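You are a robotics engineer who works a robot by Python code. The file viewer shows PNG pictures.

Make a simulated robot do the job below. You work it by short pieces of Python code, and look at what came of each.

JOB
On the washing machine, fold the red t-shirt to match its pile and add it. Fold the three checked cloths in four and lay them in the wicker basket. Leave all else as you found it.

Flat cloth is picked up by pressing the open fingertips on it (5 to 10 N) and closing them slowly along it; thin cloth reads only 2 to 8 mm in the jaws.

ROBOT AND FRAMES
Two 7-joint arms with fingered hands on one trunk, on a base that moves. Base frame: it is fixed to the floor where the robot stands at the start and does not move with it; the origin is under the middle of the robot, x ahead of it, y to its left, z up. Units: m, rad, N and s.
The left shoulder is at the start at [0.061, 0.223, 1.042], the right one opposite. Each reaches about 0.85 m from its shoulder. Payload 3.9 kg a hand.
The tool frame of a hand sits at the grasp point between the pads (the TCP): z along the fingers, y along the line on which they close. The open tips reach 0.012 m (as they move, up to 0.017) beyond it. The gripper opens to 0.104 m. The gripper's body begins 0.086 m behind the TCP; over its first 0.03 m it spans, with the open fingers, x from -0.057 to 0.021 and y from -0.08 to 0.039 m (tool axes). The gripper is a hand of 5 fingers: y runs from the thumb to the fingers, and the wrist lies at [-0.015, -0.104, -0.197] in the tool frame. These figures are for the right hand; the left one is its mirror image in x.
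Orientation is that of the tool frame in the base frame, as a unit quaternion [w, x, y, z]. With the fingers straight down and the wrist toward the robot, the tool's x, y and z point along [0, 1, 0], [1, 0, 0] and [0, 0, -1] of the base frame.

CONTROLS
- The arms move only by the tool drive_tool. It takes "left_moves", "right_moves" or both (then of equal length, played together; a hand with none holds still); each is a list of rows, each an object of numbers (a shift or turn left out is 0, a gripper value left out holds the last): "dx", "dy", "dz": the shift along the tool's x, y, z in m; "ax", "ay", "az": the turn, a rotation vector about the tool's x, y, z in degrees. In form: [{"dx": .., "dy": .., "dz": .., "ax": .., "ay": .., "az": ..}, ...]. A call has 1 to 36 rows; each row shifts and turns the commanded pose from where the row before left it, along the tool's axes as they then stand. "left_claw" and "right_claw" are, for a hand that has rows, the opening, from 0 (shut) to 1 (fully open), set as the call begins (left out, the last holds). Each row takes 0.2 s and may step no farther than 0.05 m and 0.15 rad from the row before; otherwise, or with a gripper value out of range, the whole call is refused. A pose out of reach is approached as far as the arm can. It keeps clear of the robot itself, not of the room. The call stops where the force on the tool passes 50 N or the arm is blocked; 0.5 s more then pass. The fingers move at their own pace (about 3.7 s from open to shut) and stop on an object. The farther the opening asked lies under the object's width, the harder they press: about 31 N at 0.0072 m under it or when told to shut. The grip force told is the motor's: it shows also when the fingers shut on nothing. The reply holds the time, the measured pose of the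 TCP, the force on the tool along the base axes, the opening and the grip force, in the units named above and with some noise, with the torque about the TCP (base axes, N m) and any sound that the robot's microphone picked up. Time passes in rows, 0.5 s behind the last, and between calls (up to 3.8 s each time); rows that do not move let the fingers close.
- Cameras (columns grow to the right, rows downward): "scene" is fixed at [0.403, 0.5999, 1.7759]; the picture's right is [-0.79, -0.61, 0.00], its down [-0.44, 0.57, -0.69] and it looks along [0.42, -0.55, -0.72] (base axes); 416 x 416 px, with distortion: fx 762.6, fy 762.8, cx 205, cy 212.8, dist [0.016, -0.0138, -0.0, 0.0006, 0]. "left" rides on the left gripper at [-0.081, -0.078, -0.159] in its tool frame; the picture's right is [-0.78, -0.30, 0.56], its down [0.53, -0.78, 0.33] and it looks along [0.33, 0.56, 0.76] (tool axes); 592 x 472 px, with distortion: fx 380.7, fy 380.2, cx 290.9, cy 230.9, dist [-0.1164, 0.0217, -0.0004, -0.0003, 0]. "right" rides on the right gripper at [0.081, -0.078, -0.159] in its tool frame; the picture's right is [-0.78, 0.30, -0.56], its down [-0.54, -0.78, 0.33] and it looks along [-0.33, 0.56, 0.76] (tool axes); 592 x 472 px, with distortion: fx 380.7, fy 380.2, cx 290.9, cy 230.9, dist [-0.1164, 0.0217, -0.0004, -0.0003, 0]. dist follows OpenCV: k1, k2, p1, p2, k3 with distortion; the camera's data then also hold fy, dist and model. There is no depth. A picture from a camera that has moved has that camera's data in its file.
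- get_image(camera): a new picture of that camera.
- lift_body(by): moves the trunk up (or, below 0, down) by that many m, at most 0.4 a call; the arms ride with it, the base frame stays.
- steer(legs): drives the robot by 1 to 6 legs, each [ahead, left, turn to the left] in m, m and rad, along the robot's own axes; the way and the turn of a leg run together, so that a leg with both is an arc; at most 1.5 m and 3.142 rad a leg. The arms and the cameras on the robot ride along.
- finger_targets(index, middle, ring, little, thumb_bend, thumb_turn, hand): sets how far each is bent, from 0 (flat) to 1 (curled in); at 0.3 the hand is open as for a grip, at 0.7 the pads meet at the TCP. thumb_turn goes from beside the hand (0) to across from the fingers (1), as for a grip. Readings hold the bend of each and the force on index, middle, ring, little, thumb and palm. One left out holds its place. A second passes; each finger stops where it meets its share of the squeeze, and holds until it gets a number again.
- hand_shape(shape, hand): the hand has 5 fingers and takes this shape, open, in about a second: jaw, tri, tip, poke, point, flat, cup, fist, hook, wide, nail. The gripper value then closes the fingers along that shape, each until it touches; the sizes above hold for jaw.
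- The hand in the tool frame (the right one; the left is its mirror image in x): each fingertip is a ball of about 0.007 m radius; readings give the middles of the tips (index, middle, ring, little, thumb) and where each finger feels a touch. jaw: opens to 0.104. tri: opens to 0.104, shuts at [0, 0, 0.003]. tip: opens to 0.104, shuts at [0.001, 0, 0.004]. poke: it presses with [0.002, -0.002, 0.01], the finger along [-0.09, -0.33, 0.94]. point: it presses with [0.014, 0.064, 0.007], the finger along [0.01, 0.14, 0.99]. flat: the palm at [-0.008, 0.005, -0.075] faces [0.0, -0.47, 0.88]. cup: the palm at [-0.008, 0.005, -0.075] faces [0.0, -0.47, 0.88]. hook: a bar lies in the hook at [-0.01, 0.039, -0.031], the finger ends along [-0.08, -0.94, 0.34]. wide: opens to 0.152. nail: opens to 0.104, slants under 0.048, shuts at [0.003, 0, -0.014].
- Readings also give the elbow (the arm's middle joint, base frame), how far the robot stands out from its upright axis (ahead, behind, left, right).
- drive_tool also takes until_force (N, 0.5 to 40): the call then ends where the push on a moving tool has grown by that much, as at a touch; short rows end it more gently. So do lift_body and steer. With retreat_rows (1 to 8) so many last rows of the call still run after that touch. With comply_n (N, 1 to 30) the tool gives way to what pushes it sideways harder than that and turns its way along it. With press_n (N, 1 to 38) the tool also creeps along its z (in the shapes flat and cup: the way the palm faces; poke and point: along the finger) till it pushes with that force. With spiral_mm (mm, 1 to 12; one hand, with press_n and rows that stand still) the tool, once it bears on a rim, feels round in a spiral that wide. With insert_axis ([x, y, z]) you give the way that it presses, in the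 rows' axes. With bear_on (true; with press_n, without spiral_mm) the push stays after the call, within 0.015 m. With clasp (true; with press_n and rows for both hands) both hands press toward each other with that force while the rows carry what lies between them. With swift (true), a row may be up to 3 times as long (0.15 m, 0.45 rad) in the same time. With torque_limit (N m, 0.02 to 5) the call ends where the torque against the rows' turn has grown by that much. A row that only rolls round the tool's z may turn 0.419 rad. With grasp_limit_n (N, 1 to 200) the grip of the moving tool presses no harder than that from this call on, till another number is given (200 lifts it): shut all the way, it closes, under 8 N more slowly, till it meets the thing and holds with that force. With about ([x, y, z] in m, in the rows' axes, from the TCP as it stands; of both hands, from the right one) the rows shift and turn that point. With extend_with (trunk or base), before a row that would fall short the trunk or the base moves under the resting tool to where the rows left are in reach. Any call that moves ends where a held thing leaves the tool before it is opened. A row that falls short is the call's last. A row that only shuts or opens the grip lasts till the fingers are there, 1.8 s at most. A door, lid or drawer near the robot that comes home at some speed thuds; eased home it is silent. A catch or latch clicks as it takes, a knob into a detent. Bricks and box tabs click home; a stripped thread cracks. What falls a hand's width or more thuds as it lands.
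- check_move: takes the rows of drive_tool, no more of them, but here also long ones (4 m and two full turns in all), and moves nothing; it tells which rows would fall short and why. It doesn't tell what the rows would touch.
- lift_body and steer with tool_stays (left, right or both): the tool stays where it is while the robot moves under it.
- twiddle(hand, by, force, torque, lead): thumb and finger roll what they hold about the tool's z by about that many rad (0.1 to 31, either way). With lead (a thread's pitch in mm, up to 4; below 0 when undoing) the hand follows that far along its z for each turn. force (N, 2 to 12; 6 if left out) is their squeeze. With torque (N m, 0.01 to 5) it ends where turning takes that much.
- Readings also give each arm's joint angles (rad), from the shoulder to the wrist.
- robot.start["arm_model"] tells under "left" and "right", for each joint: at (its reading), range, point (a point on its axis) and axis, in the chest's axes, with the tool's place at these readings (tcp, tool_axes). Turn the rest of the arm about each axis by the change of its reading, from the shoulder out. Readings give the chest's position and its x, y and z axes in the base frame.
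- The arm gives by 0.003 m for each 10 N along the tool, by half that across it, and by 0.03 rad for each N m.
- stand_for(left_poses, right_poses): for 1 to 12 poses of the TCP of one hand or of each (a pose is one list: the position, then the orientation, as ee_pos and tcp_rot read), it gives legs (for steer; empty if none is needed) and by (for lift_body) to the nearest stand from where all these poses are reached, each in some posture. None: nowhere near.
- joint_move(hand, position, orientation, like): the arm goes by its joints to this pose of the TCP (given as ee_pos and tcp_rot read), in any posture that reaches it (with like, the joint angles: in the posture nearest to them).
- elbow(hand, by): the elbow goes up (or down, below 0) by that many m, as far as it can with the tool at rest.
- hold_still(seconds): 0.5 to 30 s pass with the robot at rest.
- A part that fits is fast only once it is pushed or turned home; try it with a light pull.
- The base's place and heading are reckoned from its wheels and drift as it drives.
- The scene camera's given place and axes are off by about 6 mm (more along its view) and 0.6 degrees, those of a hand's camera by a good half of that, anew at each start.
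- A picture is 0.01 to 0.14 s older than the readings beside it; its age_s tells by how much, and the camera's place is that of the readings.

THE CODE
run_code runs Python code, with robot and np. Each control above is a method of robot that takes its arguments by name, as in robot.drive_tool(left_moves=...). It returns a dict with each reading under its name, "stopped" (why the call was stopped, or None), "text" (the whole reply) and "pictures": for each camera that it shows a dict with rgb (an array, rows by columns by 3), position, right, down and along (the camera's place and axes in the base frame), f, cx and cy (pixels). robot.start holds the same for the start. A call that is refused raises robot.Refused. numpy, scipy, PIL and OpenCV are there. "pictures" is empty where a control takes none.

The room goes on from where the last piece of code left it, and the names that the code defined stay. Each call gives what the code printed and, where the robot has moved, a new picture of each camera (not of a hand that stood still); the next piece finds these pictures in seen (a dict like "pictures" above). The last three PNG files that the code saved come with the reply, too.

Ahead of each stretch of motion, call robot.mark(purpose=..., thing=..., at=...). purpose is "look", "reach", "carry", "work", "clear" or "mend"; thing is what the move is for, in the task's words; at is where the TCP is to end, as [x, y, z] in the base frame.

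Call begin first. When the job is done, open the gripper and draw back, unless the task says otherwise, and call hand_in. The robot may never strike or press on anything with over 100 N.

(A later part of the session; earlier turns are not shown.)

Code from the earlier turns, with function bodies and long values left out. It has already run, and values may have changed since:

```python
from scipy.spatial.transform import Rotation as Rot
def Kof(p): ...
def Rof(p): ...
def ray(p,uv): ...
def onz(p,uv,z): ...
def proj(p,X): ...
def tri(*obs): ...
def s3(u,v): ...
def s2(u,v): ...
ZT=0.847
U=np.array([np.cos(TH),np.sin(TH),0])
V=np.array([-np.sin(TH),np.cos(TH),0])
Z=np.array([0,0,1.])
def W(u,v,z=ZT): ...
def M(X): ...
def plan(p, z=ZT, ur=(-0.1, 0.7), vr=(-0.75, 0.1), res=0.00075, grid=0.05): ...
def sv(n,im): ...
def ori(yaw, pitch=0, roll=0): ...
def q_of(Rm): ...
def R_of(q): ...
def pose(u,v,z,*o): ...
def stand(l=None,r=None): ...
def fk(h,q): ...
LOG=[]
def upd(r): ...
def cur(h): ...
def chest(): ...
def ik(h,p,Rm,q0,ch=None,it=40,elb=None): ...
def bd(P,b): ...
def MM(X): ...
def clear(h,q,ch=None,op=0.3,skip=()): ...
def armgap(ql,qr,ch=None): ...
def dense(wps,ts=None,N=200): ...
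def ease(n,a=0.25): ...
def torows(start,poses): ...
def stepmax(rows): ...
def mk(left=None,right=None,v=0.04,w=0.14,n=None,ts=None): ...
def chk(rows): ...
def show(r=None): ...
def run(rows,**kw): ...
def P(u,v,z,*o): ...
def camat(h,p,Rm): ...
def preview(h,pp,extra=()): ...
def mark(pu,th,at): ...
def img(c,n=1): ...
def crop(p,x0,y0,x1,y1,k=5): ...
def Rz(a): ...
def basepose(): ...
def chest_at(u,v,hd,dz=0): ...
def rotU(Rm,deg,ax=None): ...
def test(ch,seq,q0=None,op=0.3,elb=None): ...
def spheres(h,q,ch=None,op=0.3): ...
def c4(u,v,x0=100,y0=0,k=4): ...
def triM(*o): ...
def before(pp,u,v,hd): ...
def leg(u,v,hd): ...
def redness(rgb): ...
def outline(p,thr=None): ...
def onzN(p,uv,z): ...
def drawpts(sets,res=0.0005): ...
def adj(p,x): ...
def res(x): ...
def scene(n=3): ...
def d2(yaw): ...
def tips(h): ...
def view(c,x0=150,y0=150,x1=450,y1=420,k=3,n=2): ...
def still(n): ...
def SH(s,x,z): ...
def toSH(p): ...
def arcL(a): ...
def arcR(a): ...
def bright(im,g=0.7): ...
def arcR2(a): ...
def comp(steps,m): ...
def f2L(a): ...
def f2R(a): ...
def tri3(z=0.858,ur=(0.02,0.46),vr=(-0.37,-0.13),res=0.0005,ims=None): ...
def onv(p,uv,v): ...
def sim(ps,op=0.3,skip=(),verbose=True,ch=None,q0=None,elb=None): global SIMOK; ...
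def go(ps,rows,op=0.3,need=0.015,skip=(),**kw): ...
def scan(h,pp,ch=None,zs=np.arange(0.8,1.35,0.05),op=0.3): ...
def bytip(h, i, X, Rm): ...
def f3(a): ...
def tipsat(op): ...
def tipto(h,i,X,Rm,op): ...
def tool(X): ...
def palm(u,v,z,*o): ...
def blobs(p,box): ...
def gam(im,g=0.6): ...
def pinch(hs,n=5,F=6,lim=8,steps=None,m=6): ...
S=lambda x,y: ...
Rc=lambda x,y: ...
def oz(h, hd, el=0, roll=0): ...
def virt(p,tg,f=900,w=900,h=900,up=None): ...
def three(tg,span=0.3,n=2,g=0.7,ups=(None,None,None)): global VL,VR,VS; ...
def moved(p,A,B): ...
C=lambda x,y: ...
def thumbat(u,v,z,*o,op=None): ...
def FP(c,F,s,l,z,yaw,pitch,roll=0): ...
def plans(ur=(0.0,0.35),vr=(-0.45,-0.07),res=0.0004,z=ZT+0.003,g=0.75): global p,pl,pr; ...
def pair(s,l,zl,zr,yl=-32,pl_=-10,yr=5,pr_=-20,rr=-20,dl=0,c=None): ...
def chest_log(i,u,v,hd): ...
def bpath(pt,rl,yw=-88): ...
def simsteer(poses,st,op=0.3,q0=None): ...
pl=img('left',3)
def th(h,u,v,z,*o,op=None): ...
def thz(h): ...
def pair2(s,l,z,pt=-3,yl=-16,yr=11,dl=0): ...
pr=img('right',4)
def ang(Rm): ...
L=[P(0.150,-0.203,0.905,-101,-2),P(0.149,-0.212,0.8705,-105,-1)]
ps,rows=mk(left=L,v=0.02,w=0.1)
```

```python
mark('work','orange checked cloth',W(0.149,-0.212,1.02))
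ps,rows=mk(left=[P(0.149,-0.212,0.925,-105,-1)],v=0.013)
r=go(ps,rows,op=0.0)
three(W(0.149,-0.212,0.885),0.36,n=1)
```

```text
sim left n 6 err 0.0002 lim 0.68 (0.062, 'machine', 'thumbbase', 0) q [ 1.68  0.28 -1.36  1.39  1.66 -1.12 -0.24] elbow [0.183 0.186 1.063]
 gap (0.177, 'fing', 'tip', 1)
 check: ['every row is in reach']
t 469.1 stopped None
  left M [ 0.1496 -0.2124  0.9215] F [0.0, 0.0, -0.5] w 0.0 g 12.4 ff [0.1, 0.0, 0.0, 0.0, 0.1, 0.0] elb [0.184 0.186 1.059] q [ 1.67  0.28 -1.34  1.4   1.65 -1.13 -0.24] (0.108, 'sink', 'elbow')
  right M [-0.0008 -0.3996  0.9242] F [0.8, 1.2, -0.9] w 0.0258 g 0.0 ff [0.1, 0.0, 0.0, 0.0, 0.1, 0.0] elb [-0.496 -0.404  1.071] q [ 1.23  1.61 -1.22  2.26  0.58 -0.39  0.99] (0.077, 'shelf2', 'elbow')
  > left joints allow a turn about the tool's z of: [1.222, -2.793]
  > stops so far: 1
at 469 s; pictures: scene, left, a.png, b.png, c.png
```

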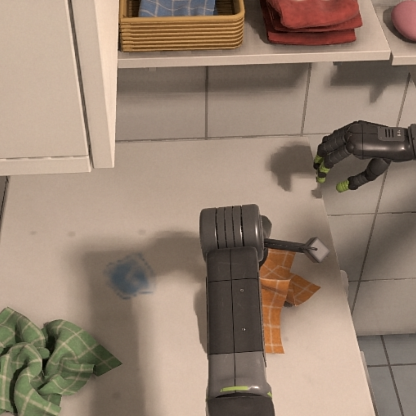

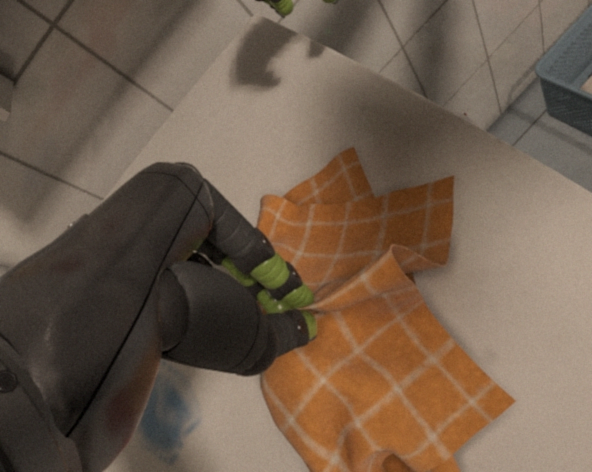

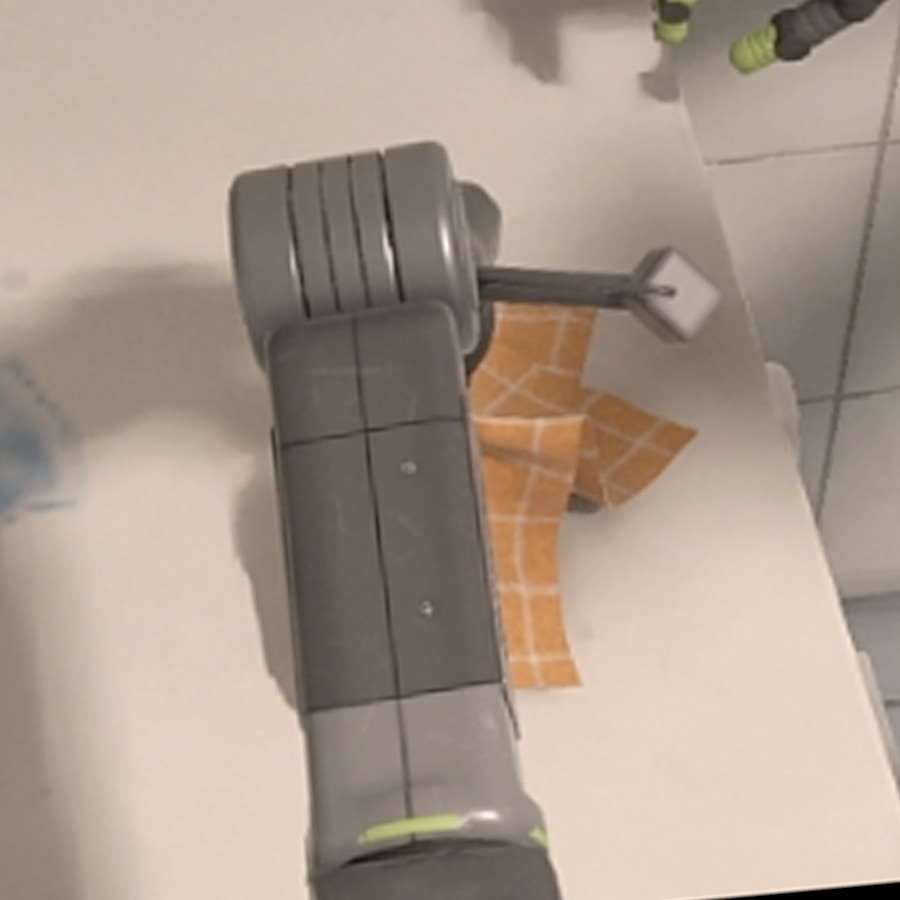

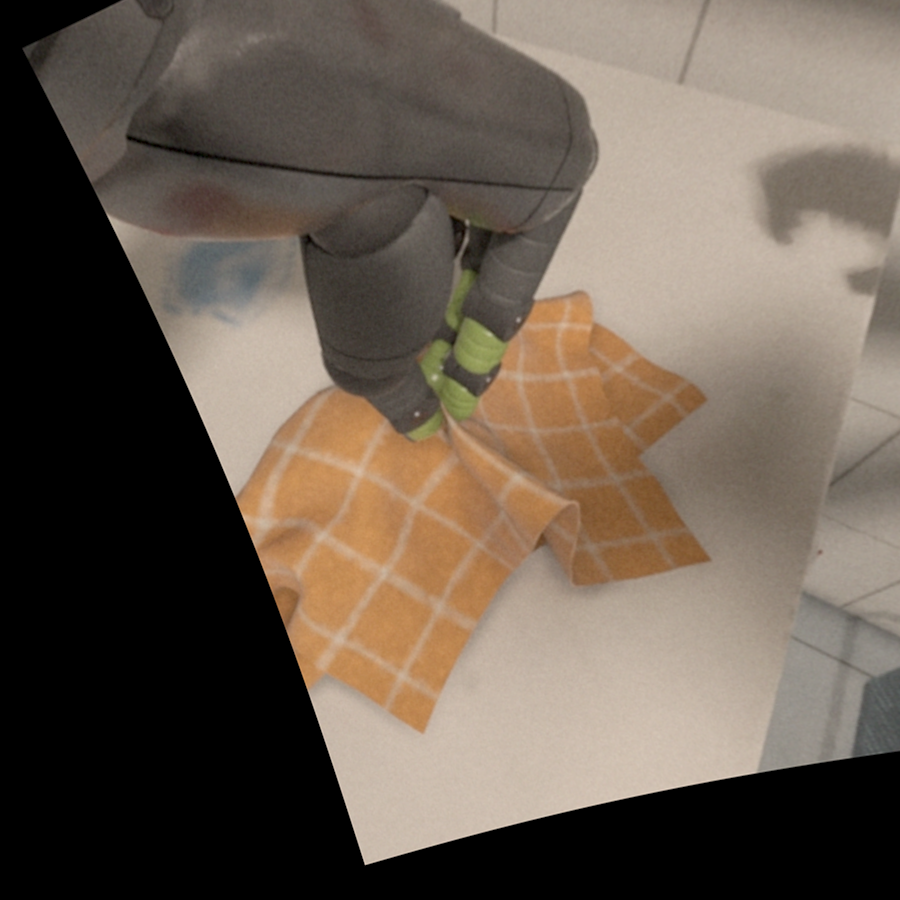

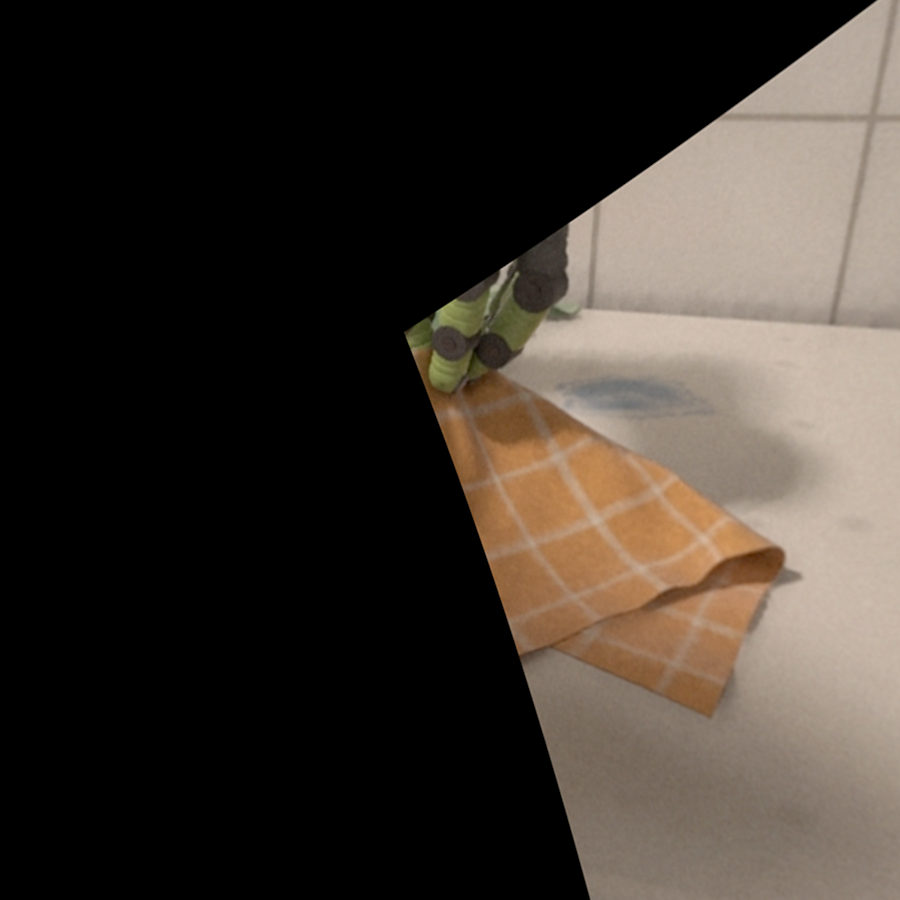

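```python
plans(ur=(-0.02,0.30),vr=(-0.42,-0.04),res=0.0004)
```

```text
at 469 s; pictures: a.png, b.png, c.png
```

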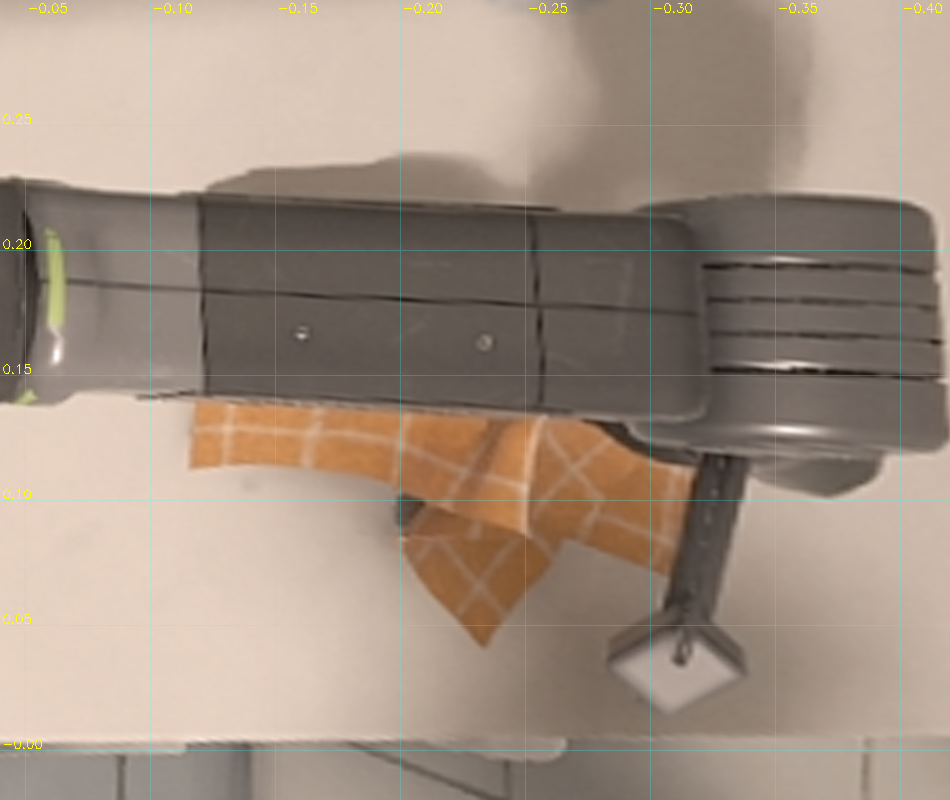

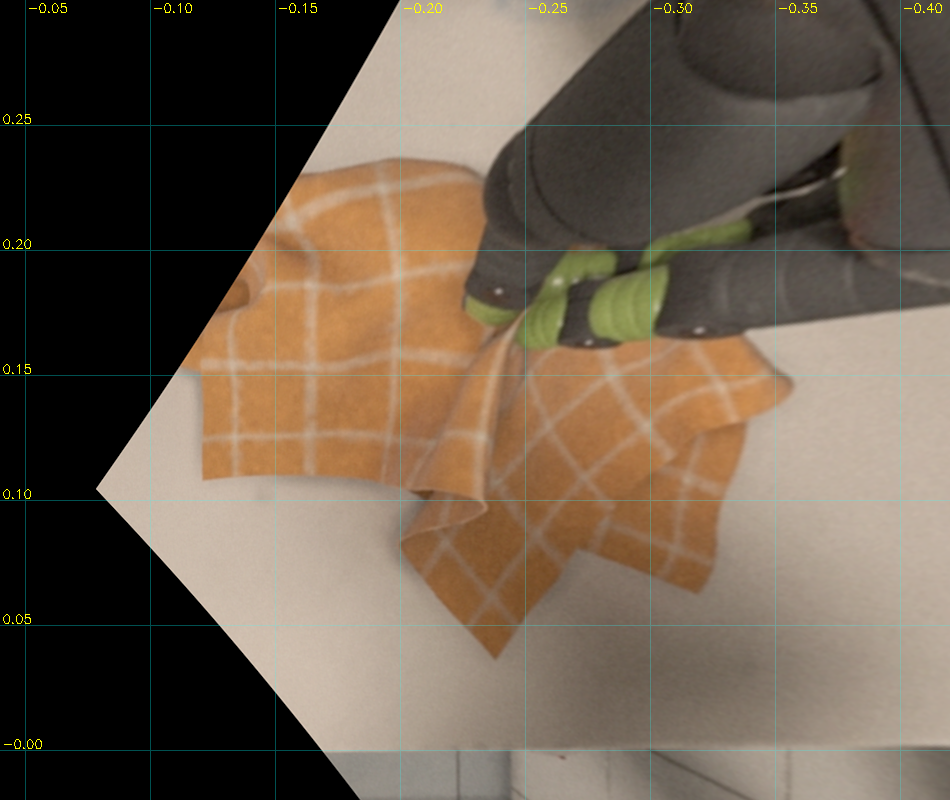

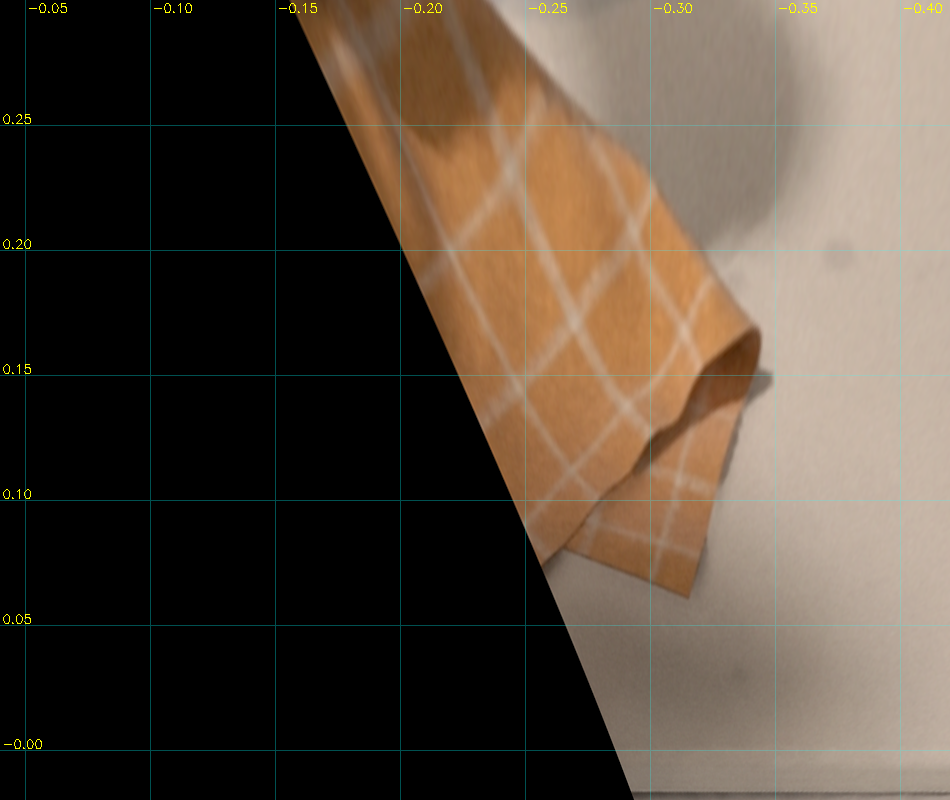

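```python
CAM={'left':np.array([-0.081,-0.078,-0.159]),'right':np.array([0.081,-0.078,-0.159])}
def fakecam(h,pp):
    q=dict(pr if h=='right' else pl);p0,R0=cur(h)
    T=pp[1]@R0.T
    q2=dict(q);q2['position']=pp[0]+T@(np.array(q['position'])-p0)
    for k in('right','down','along'): q2[k]=T@np.array(q[k])
    return q2
pts=np.array([W(0.09,-0.21,0.86),W(0.16,-0.075,0.85),W(0.11,-0.12,0.85),W(0.06,-0.32,0.85),W(0.149,-0.212,0.92)])
for pp in [P(0.0,-0.35,0.915,15,-33),P(0.01,-0.31,0.91,10,-38),P(0.02,-0.28,0.905,5,-40),P(0.02,-0.29,0.905,12,-42)]:
    q=fakecam('right',pp);print(np.round(M(q['position']),3),np.round(proj(q,pts)).tolist())
    ps,rows=mk(right=[pp]);sim(ps,0.4)
```

```text
[-0.168 -0.31   1.006] [[120.0, 174.0], [50.0, 79.0], [46.0, 110.0], [211.0, 293.0], [194.0, 110.0]]
 sim right n 4 err 0.0002 lim 0.28 (0.071, 'shelf2', 'elbow', 3) q [ 1.16  1.56 -1.16  2.12  2.2  -0.3  -0.76] elbow [-0.485 -0.412  1.062]
 gap (0.139, 'fing', 'tip', 3)
[-0.161 -0.257  0.987] [[137.0, 215.0], [39.0, 109.0], [44.0, 146.0], [247.0, 335.0], [206.0, 141.0]]
 sim right n 4 err 0.0002 lim 0.23 (0.07, 'shelf2', 'elbow', 3) q [ 1.19  1.55 -1.29  2.28  0.71 -0.11  0.7 ] elbow [-0.481 -0.413  1.058]
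 gap (0.111, 'fing', 'tip', 3)
[-0.148 -0.212  0.977] [[158.0, 242.0], [33.0, 124.0], [48.0, 169.0], [281.0, 360.0], [221.0, 158.0]]
 sim right n 4 err 0.0001 lim 0.12 (0.063, 'shelf2', 'elbow', 3) q [ 1.14  1.47 -1.3   2.39 -0.05 -0.34  1.42] elbow [-0.463 -0.42   1.044]
 gap (0.092, 'fing', 'tip', 3)
[-0.158 -0.244  0.971] [[158.0, 240.0], [54.0, 134.0], [61.0, 171.0], [274.0, 364.0], [225.0, 166.0]]
 sim right n 4 err 0.0001 lim 0.23 (0.066, 'shelf2', 'elbow', 3) q [ 1.01  1.5  -1.17  2.28 -0.25 -0.09  1.6 ] elbow [-0.47  -0.417  1.045]
 gap (0.096, 'fing', 'tip', 3)
at 469 s; pictures: none, as the robot has not moved
```

```python
pp=P(0.018,-0.295,0.903,8,-27)
q=fakecam('right',pp);print(np.round(M(q['position']),3),np.round(proj(q,pts)).tolist())
mark('mend','orange checked cloth',pp[0])
ps,rows=mk(right=[pp],v=0.025)
r=go(ps,rows,op=0.42,right_claw=0.42)
pr=img('right',3)
v=virt(pr,W(0.11,-0.2,0.87),1100,1100,800);sv('a.png',bright(v['rgb'],0.7))
sv('b.png',bright(plan(pr,ZT+0.003,(-0.02,0.30),(-0.42,-0.04),0.0004),0.7))
```

```text
[-0.133 -0.234  1.009] [[165.0, 201.0], [62.0, 75.0], [69.0, 122.0], [275.0, 328.0], [239.0, 117.0]]
 sim right n 6 err 0.0000 lim 0.20 (0.058, 'shelf2', 'elbow', 5) q [ 1.26  1.44 -1.22  2.31  0.99 -0.47  0.52] elbow [-0.45  -0.425  1.045]
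 gap (0.095, 'fing', 'fing', 5)
 check: ['every row is in reach']
t 470.9 stopped None
  left M [ 0.1499 -0.2122  0.9214] F [0.5, 0.2, 0.0] w 0.0 g 12.8 ff [0.0, 0.0, 0.1, 0.1, 0.0, 0.0] elb [0.184 0.186 1.059] q [ 1.67  0.28 -1.34  1.4   1.65 -1.13 -0.24] (0.108, 'sink', 'elbow')
  right M [ 0.0177 -0.2946  0.9035] F [1.0, 0.8, -0.9] w 0.0432 g 0.2 ff [0.0, 0.0, 0.0, 0.0, 0.1, 0.0] elb [-0.451 -0.422  1.047] q [ 1.23  1.44 -1.2   2.32  0.99 -0.47  0.52] (0.059, 'shelf2', 'elbow')
  > right joints allow a turn about the tool's z of: [2.269, 0.0]
  > stops so far: 1
at 471 s; pictures: scene, right, a.png, b.png
```

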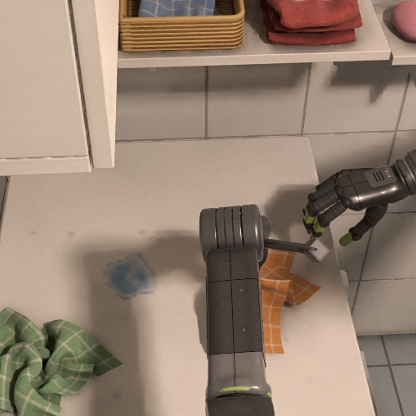

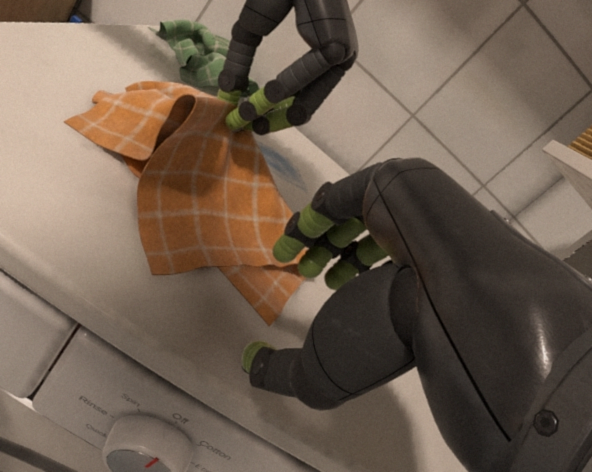

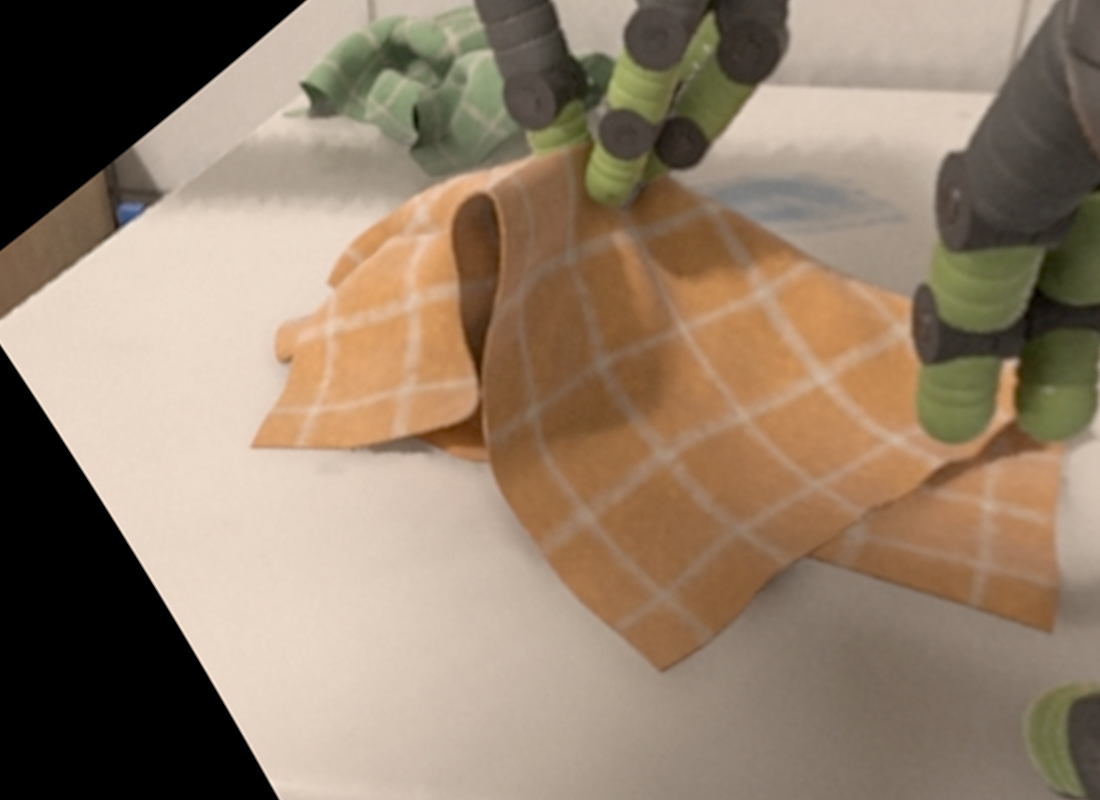

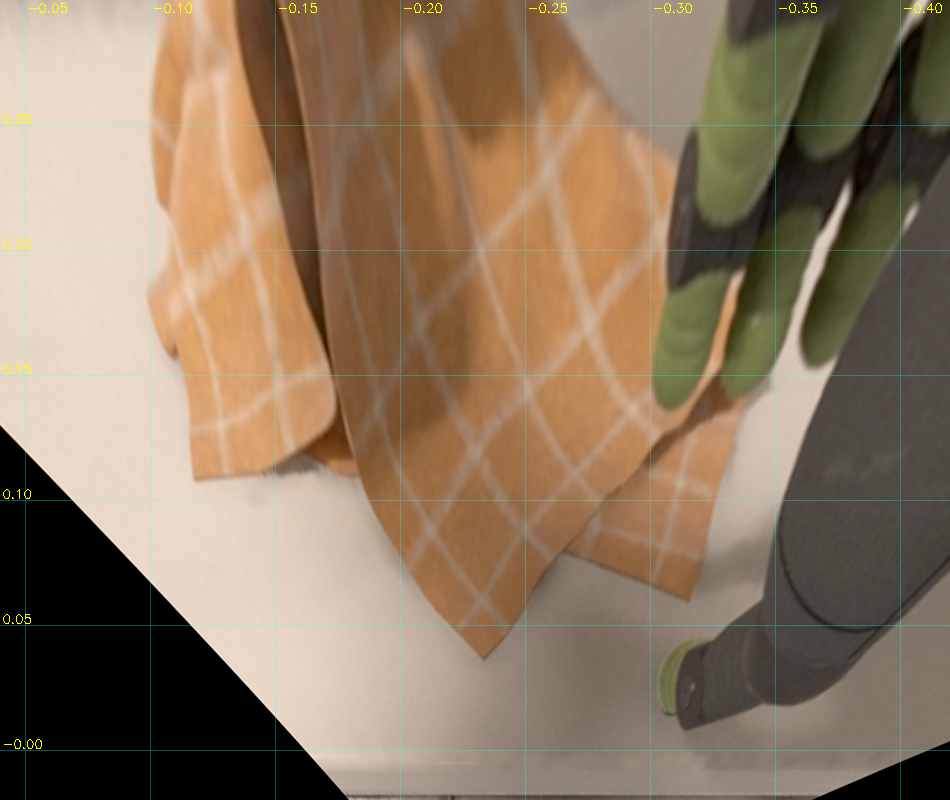

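```python
pr=img('right',8);pl=img('left',6)
v=virt(pr,W(0.15,-0.125,0.86),3200,1100,800);sv('a.png',bright(v['rgb'],0.7))
v2=virt(pl,W(0.16,-0.135,0.86),1500,1000,800,up=U);sv('b.png',bright(v2['rgb'],0.7))
```

```text
at 471 s; pictures: a.png, b.png
```

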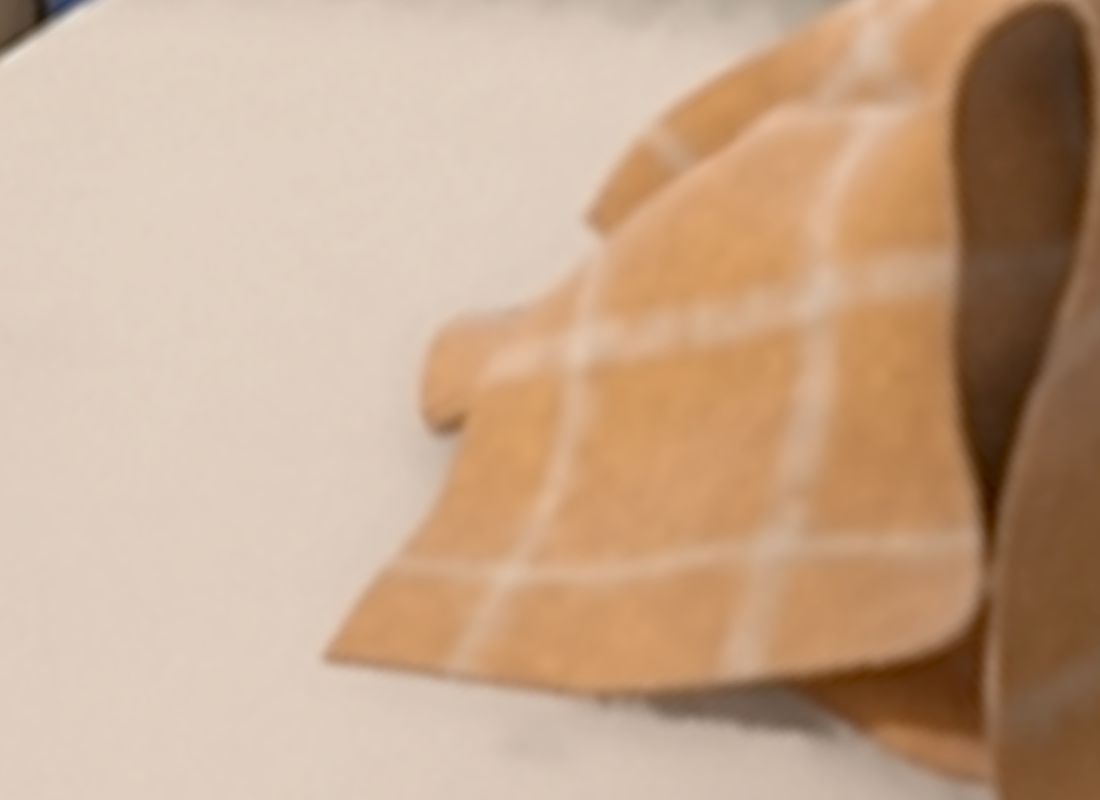

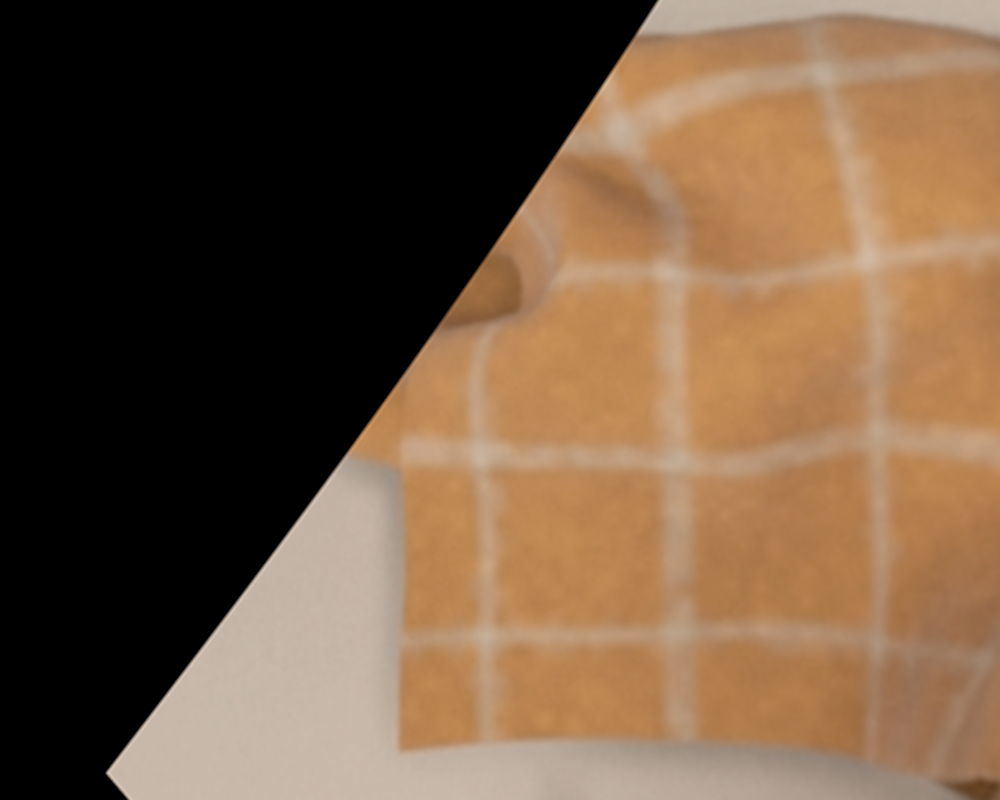

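```python
def bal(i0,i1,h):
    a,b=LOG[i0],LOG[i1];Rm=R_of(b[h+'_tcp_rot'])
    dF=Rm.T@(np.array(b[h+'_wrist_force'])-a[h+'_wrist_force']);dT=Rm.T@(np.array(b[h+'_wrist_torque'])-a[h+'_wrist_torque'])
    ft=np.array(b[h+'_fingertips'])
    B=np.array([U,V,Z])@Rm;a_=Rot.from_matrix(np.array([[0,1,0],[1,0,0],[0,0,-1]])@B).as_euler('ZXY',degrees=True)
    print(i1,h,'dF',np.round(dF,1),'dT',np.round(dT,3),'cop y %.4f x %.4f'%((dT[0]+0.011*dF[1])/dF[2],-(dT[1]-0.011*dF[0])/dF[2]),'pitch %.1f roll %.1f'%(a_[1],a_[2]),'ff',b[h+'_finger forces'],'tips y',ft[[0,1,4],1],'z',np.round((ft@Rm.T)[:,2]+b[h+'_ee_pos'][2],4))
n=len(LOG)
for i in range(n-7,n): print(i,LOG[i]['time_s'],LOG[i]['left_wrist_force'],LOG[i]['left_wrist_torque'])
bal(101,102,'left');bal(101,103,'left');bal(n-5,n-4,'left');bal(n-5,n-3,'left')
bal(121,122,'left');bal(121,122,'right');bal(126,127,'right');bal(87,88,'left');bal(83,84,'left');bal(65,66,'left')
```

```text
133 455.8 [-0.1, 0.0, -0.1] [0.0, -0.03, -0.02]
134 458.5 [0.0, -0.1, -0.1] [-0.01, -0.02, -0.02]
135 462.4 [0.2, -0.1, 0.0] [0.01, 0.01, -0.03]
136 463.5 [-0.4, 0.0, 6.5] [0.2, 0.1, -0.01]
137 467.4 [-1.4, 0.5, 5.6] [0.05, 0.02, -0.02]
138 469.1 [0.0, 0.0, -0.5] [-0.04, -0.03, -0.02]
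139 470.9 [0.5, 0.2, 0.0] [-0.03, 0.07, -0.07]
102 left dF [ 0.2  0.1 -7. ] dT [ 0.26  -0.026  0.03 ] cop y -0.0373 x -0.0040 pitch -1.1 roll 0.1 ff [0.0, 0.0, 0.0, 0.0, 0.2, 0.0] tips y [ 0.0305  0.0308 -0.031 ] z [0.8587 0.8585 0.8625 0.8748 0.8592]
103 left dF [-0.1 -0.5 -7. ] dT [ 0.143 -0.018  0.03 ] cop y -0.0197 x -0.0023 pitch -1.2 roll 0.1 ff [0.0, 0.1, 0.0, 0.0, 0.1, 0.1] tips y [ 0.0022  0.0017 -0.012 ] z [0.8595 0.859  0.8632 0.8751 0.8593]
136 left dF [-0.5 -0.2 -6.5] dT [ 0.21   0.001 -0.019] cop y -0.0320 x 0.0009 pitch -1.3 roll 0.2 ff [0.0, 0.0, 0.0, 0.0, 0.0, 0.0] tips y [ 0.031   0.0308 -0.0322] z [0.8598 0.8599 0.8626 0.8746 0.8591]
137 left dF [-1.2 -1.1 -5.6] dT [ 0.04   0.008 -0.01 ] cop y -0.0050 x 0.0038 pitch -1.2 roll 0.2 ff [0.0, 0.0, 0.1, 0.1, 1.9, 0.1] tips y [ 0.0013  0.0035 -0.0119] z [0.8595 0.8601 0.8615 0.8752 0.8574]
122 left dF [-0.4 -0.3 -8.5] dT [ 0.248 -0.036 -0.001] cop y -0.0288 x -0.0037 pitch -1.0 roll -0.2 ff [0.1, 0.0, 0.0, 0.1, 2.1, 0.0] tips y [ 0.0323  0.0312 -0.0325] z [0.859  0.8589 0.8633 0.8745 0.8581]
122 right dF [ 0.1 -0.2 -8.3] dT [ 0.325 -0.023  0.019] cop y -0.0389 x -0.0029 pitch -1.1 roll -0.0 ff [0.0, 0.0, 0.0, 0.0, 0.0, 0.1] tips y [ 0.0323  0.0323 -0.0335] z [0.8595 0.8591 0.8632 0.8753 0.8586]
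127 right dF [-0.3  0.4 -6.5] dT [ 0.018 -0.065  0.02 ] cop y -0.0035 x -0.0095 pitch 0.1 roll -0.0 ff [0.1, 0.0, 0.0, 0.0, 0.1, 0.1] tips y [ 0.032   0.0316 -0.0329] z [0.8576 0.8572 0.8607 0.8736 0.8582]
88 left dF [-0.1 -0.2 -7.9] dT [ 0.23  -0.016  0.008] cop y -0.0288 x -0.0018 pitch -0.8 roll -0.5 ff [0.0, 0.1, 0.0, 0.1, 0.4, 0.0] tips y [ 0.0276  0.028  -0.0301] z [0.8586 0.8589 0.8616 0.8746 0.8588]
84 left dF [-0.8 -0.1 -9.5] dT [ 0.102  0.088 -0.019] cop y -0.0106 x 0.0102 pitch -0.5 roll 0.2 ff [0.0, 0.1, 0.0, 0.0, 0.7, 0.1] tips y [ 0.0297  0.03   -0.031 ] z [0.8583 0.8583 0.8626 0.8752 0.8585]
66 left dF [ 0.1 -0.7 -6. ] dT [ 0.095 -0.003  0.   ] cop y -0.0144 x -0.0007 pitch -1.7 roll 0.2 ff [0.1, 0.0, 0.0, 0.1, 1.1, 0.1] tips y [ 0.0221  0.022  -0.024 ] z [0.86   0.859  0.8623 0.876  0.8597]
at 471 s; pictures: none, as the robot has not moved
```

```python
mark('mend','orange checked cloth',W(0.158,-0.214,0.868))
ps,rows=mk(left=[P(0.158,-0.214,0.8725,-106,-0.4)],v=0.011)
r=go(ps,rows,op=0.0,until_force=5)
plans(ur=(-0.02,0.30),vr=(-0.42,-0.04),res=0.0004)
v=virt(pr,W(0.11,-0.2,0.87),1100,1100,800);sv('a.png',bright(v['rgb'],0.7))
```

```text
sim left n 6 err 0.0001 lim 0.67 (0.066, 'machine', 'thumbbase', 5) q [ 1.59  0.27 -1.38  1.36  1.61 -1.07 -0.32] elbow [0.181 0.184 1.033]
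 gap (0.095, 'fing', 'tip', 2)
 check: ['every row is in reach']
t 473.3 stopped None
  left M [ 0.1577 -0.2145  0.8725] F [0.3, -0.1, 0.1] w 0.0 g 12.9 ff [0.0, 0.0, 0.0, 0.1, 0.0, 0.0] elb [0.183 0.186 1.036] q [ 1.6   0.27 -1.39  1.37  1.62 -1.07 -0.32] (0.068, 'machine', 'thumbbase')
  right M [ 0.0178 -0.2948  0.9032] F [1.0, 0.8, -0.9] w 0.0432 g 0.0 ff [0.0, 0.0, 0.1, 0.0, 0.1, 0.0] elb [-0.451 -0.422  1.047] q [ 1.23  1.44 -1.2   2.32  0.99 -0.46  0.52] (0.059, 'shelf2', 'elbow')
  > left joints allow a turn about the tool's z of: [1.047, -2.793]
  > stops so far: 1
at 473 s; pictures: scene, left, b.png, c.png, a.png
```

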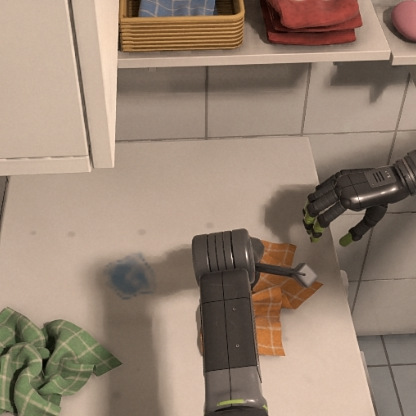

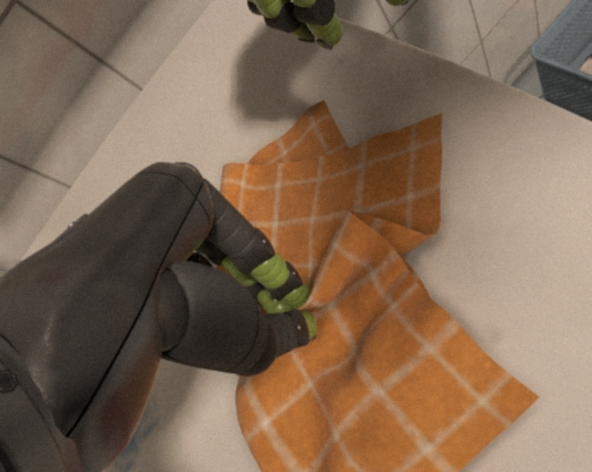

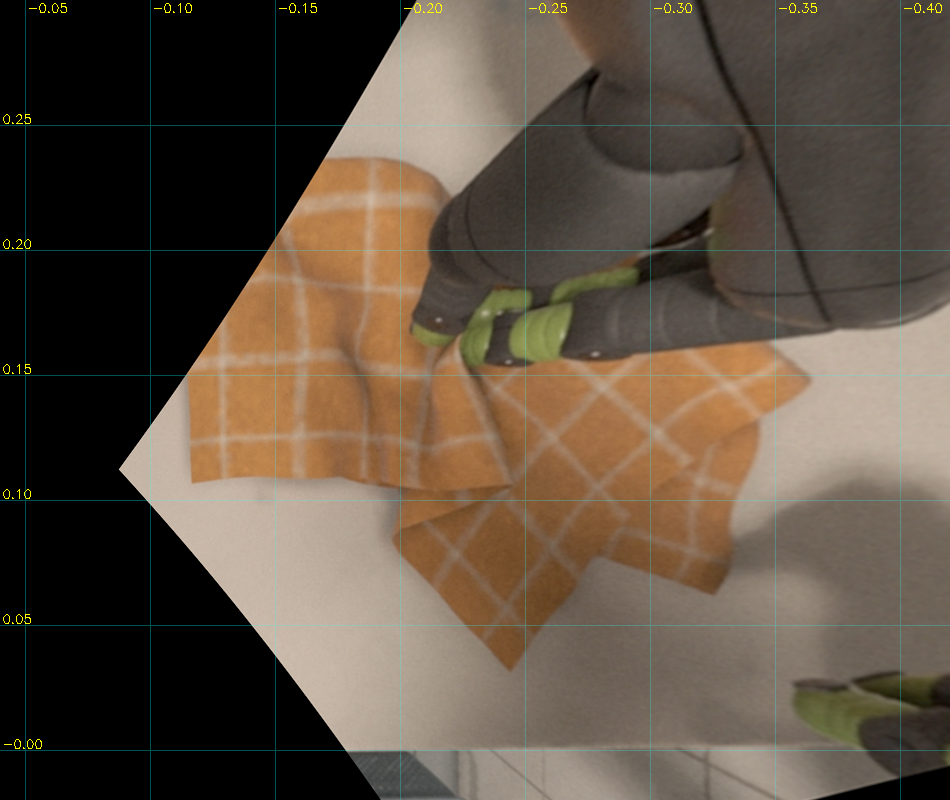

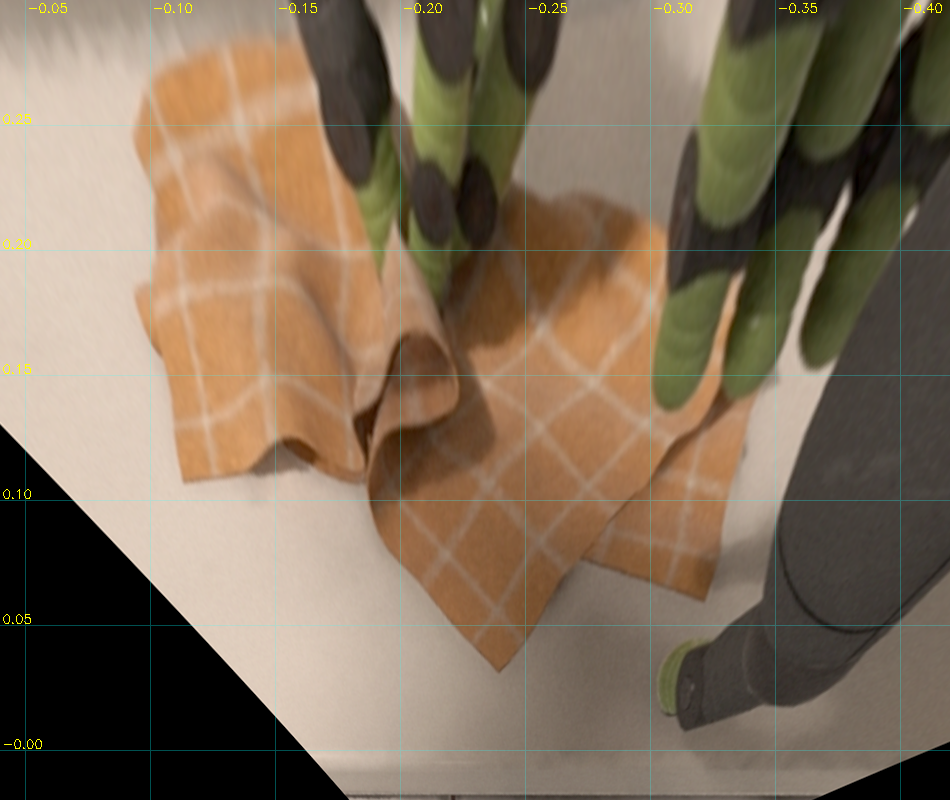

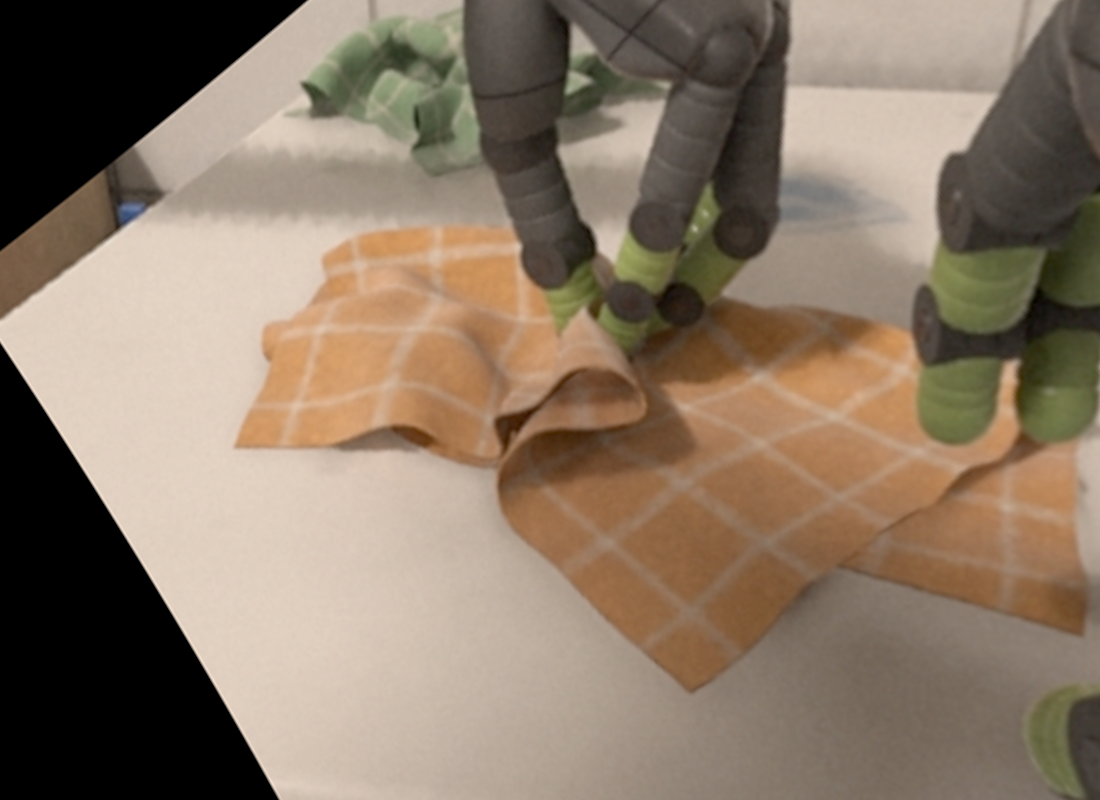

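```python
ps,rows=mk(left=[P(0.158,-0.2145,0.8735,-106,-0.4),P(0.157,-0.214,0.8705,-106,-0.4)],n=7,ts=[0,0.7,1])
r=go(ps,rows,op=0.4,left_claw=0.4)
r=run({'left':still(4)},press_n=8,grasp_limit_n=14);show(r)
n=len(LOG);bal(n-2,n-1,'left')
plans(ur=(-0.02,0.30),vr=(-0.42,-0.04),res=0.0004)
v=virt(pr,W(0.11,-0.2,0.87),1100,1100,800);sv('a.png',bright(v['rgb'],0.7))
```

```text
sim left n 7 err 0.0000 lim 0.67 (0.064, 'machine', 'thumbbase', 6) q [ 1.6   0.27 -1.39  1.36  1.62 -1.06 -0.32] elbow [0.182 0.184 1.034]
 gap (0.096, 'fing', 'tip', 0)
 check: ['every row is in reach']
t 475.9 stopped None
  left M [ 0.1572 -0.213   0.8706] F [-0.3, 0.0, -0.1] w 0.0408 g 0.1 ff [0.1, 0.0, 0.1, 0.0, 0.0, 0.1] elb [0.183 0.188 1.035] q [ 1.6   0.28 -1.39  1.38  1.61 -1.06 -0.3 ] (0.066, 'machine', 'thumbbase')
  right M [ 0.0177 -0.2947  0.9033] F [1.0, 0.8, -0.8] w 0.0432 g 0.0 ff [0.0, 0.1, 0.0, 0.0, 0.1, 0.0] elb [-0.451 -0.422  1.047] q [ 1.23  1.44 -1.2   2.32  0.99 -0.46  0.52] (0.059, 'shelf2', 'elbow')
  > left joints allow a turn about the tool's z of: [1.047, -2.793]
  > stops so far: 1
t 477.2 stopped None
  left M [ 0.1568 -0.2141  0.8623] F [-0.5, 1.3, 8.9] w 0.0428 g 0.1 ff [0.1, 0.0, 0.0, 0.1, 0.1, 0.0] elb [0.182 0.187 1.03 ] q [ 1.58  0.28 -1.4   1.37  1.6  -1.05 -0.3 ] (0.058, 'machine', 'thumbbase')
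  right M [ 0.0176 -0.2943  0.9033] F [1.0, 0.9, -0.8] w 0.0432 g 0.0 ff [0.0, 0.1, 0.1, 0.0, 0.0, 0.0] elb [-0.451 -0.422  1.046] q [ 1.23  1.44 -1.2   2.32  0.99 -0.46  0.52] (0.06, 'shelf2', 'elbow')
  > left joints allow a turn about the tool's z of: [1.047, -2.793]
  > stops so far: 1
142 left dF [ 0.4 -1.2 -9. ] dT [ 0.3   -0.004  0.021] cop y -0.0318 x -0.0009 pitch -0.4 roll 0.1 ff [0.1, 0.0, 0.0, 0.1, 0.1, 0.0] tips y [ 0.0278  0.028  -0.0303] z [0.8591 0.8585 0.8621 0.8748 0.8587]
at 477 s; pictures: scene, left, b.png, c.png, a.png
```

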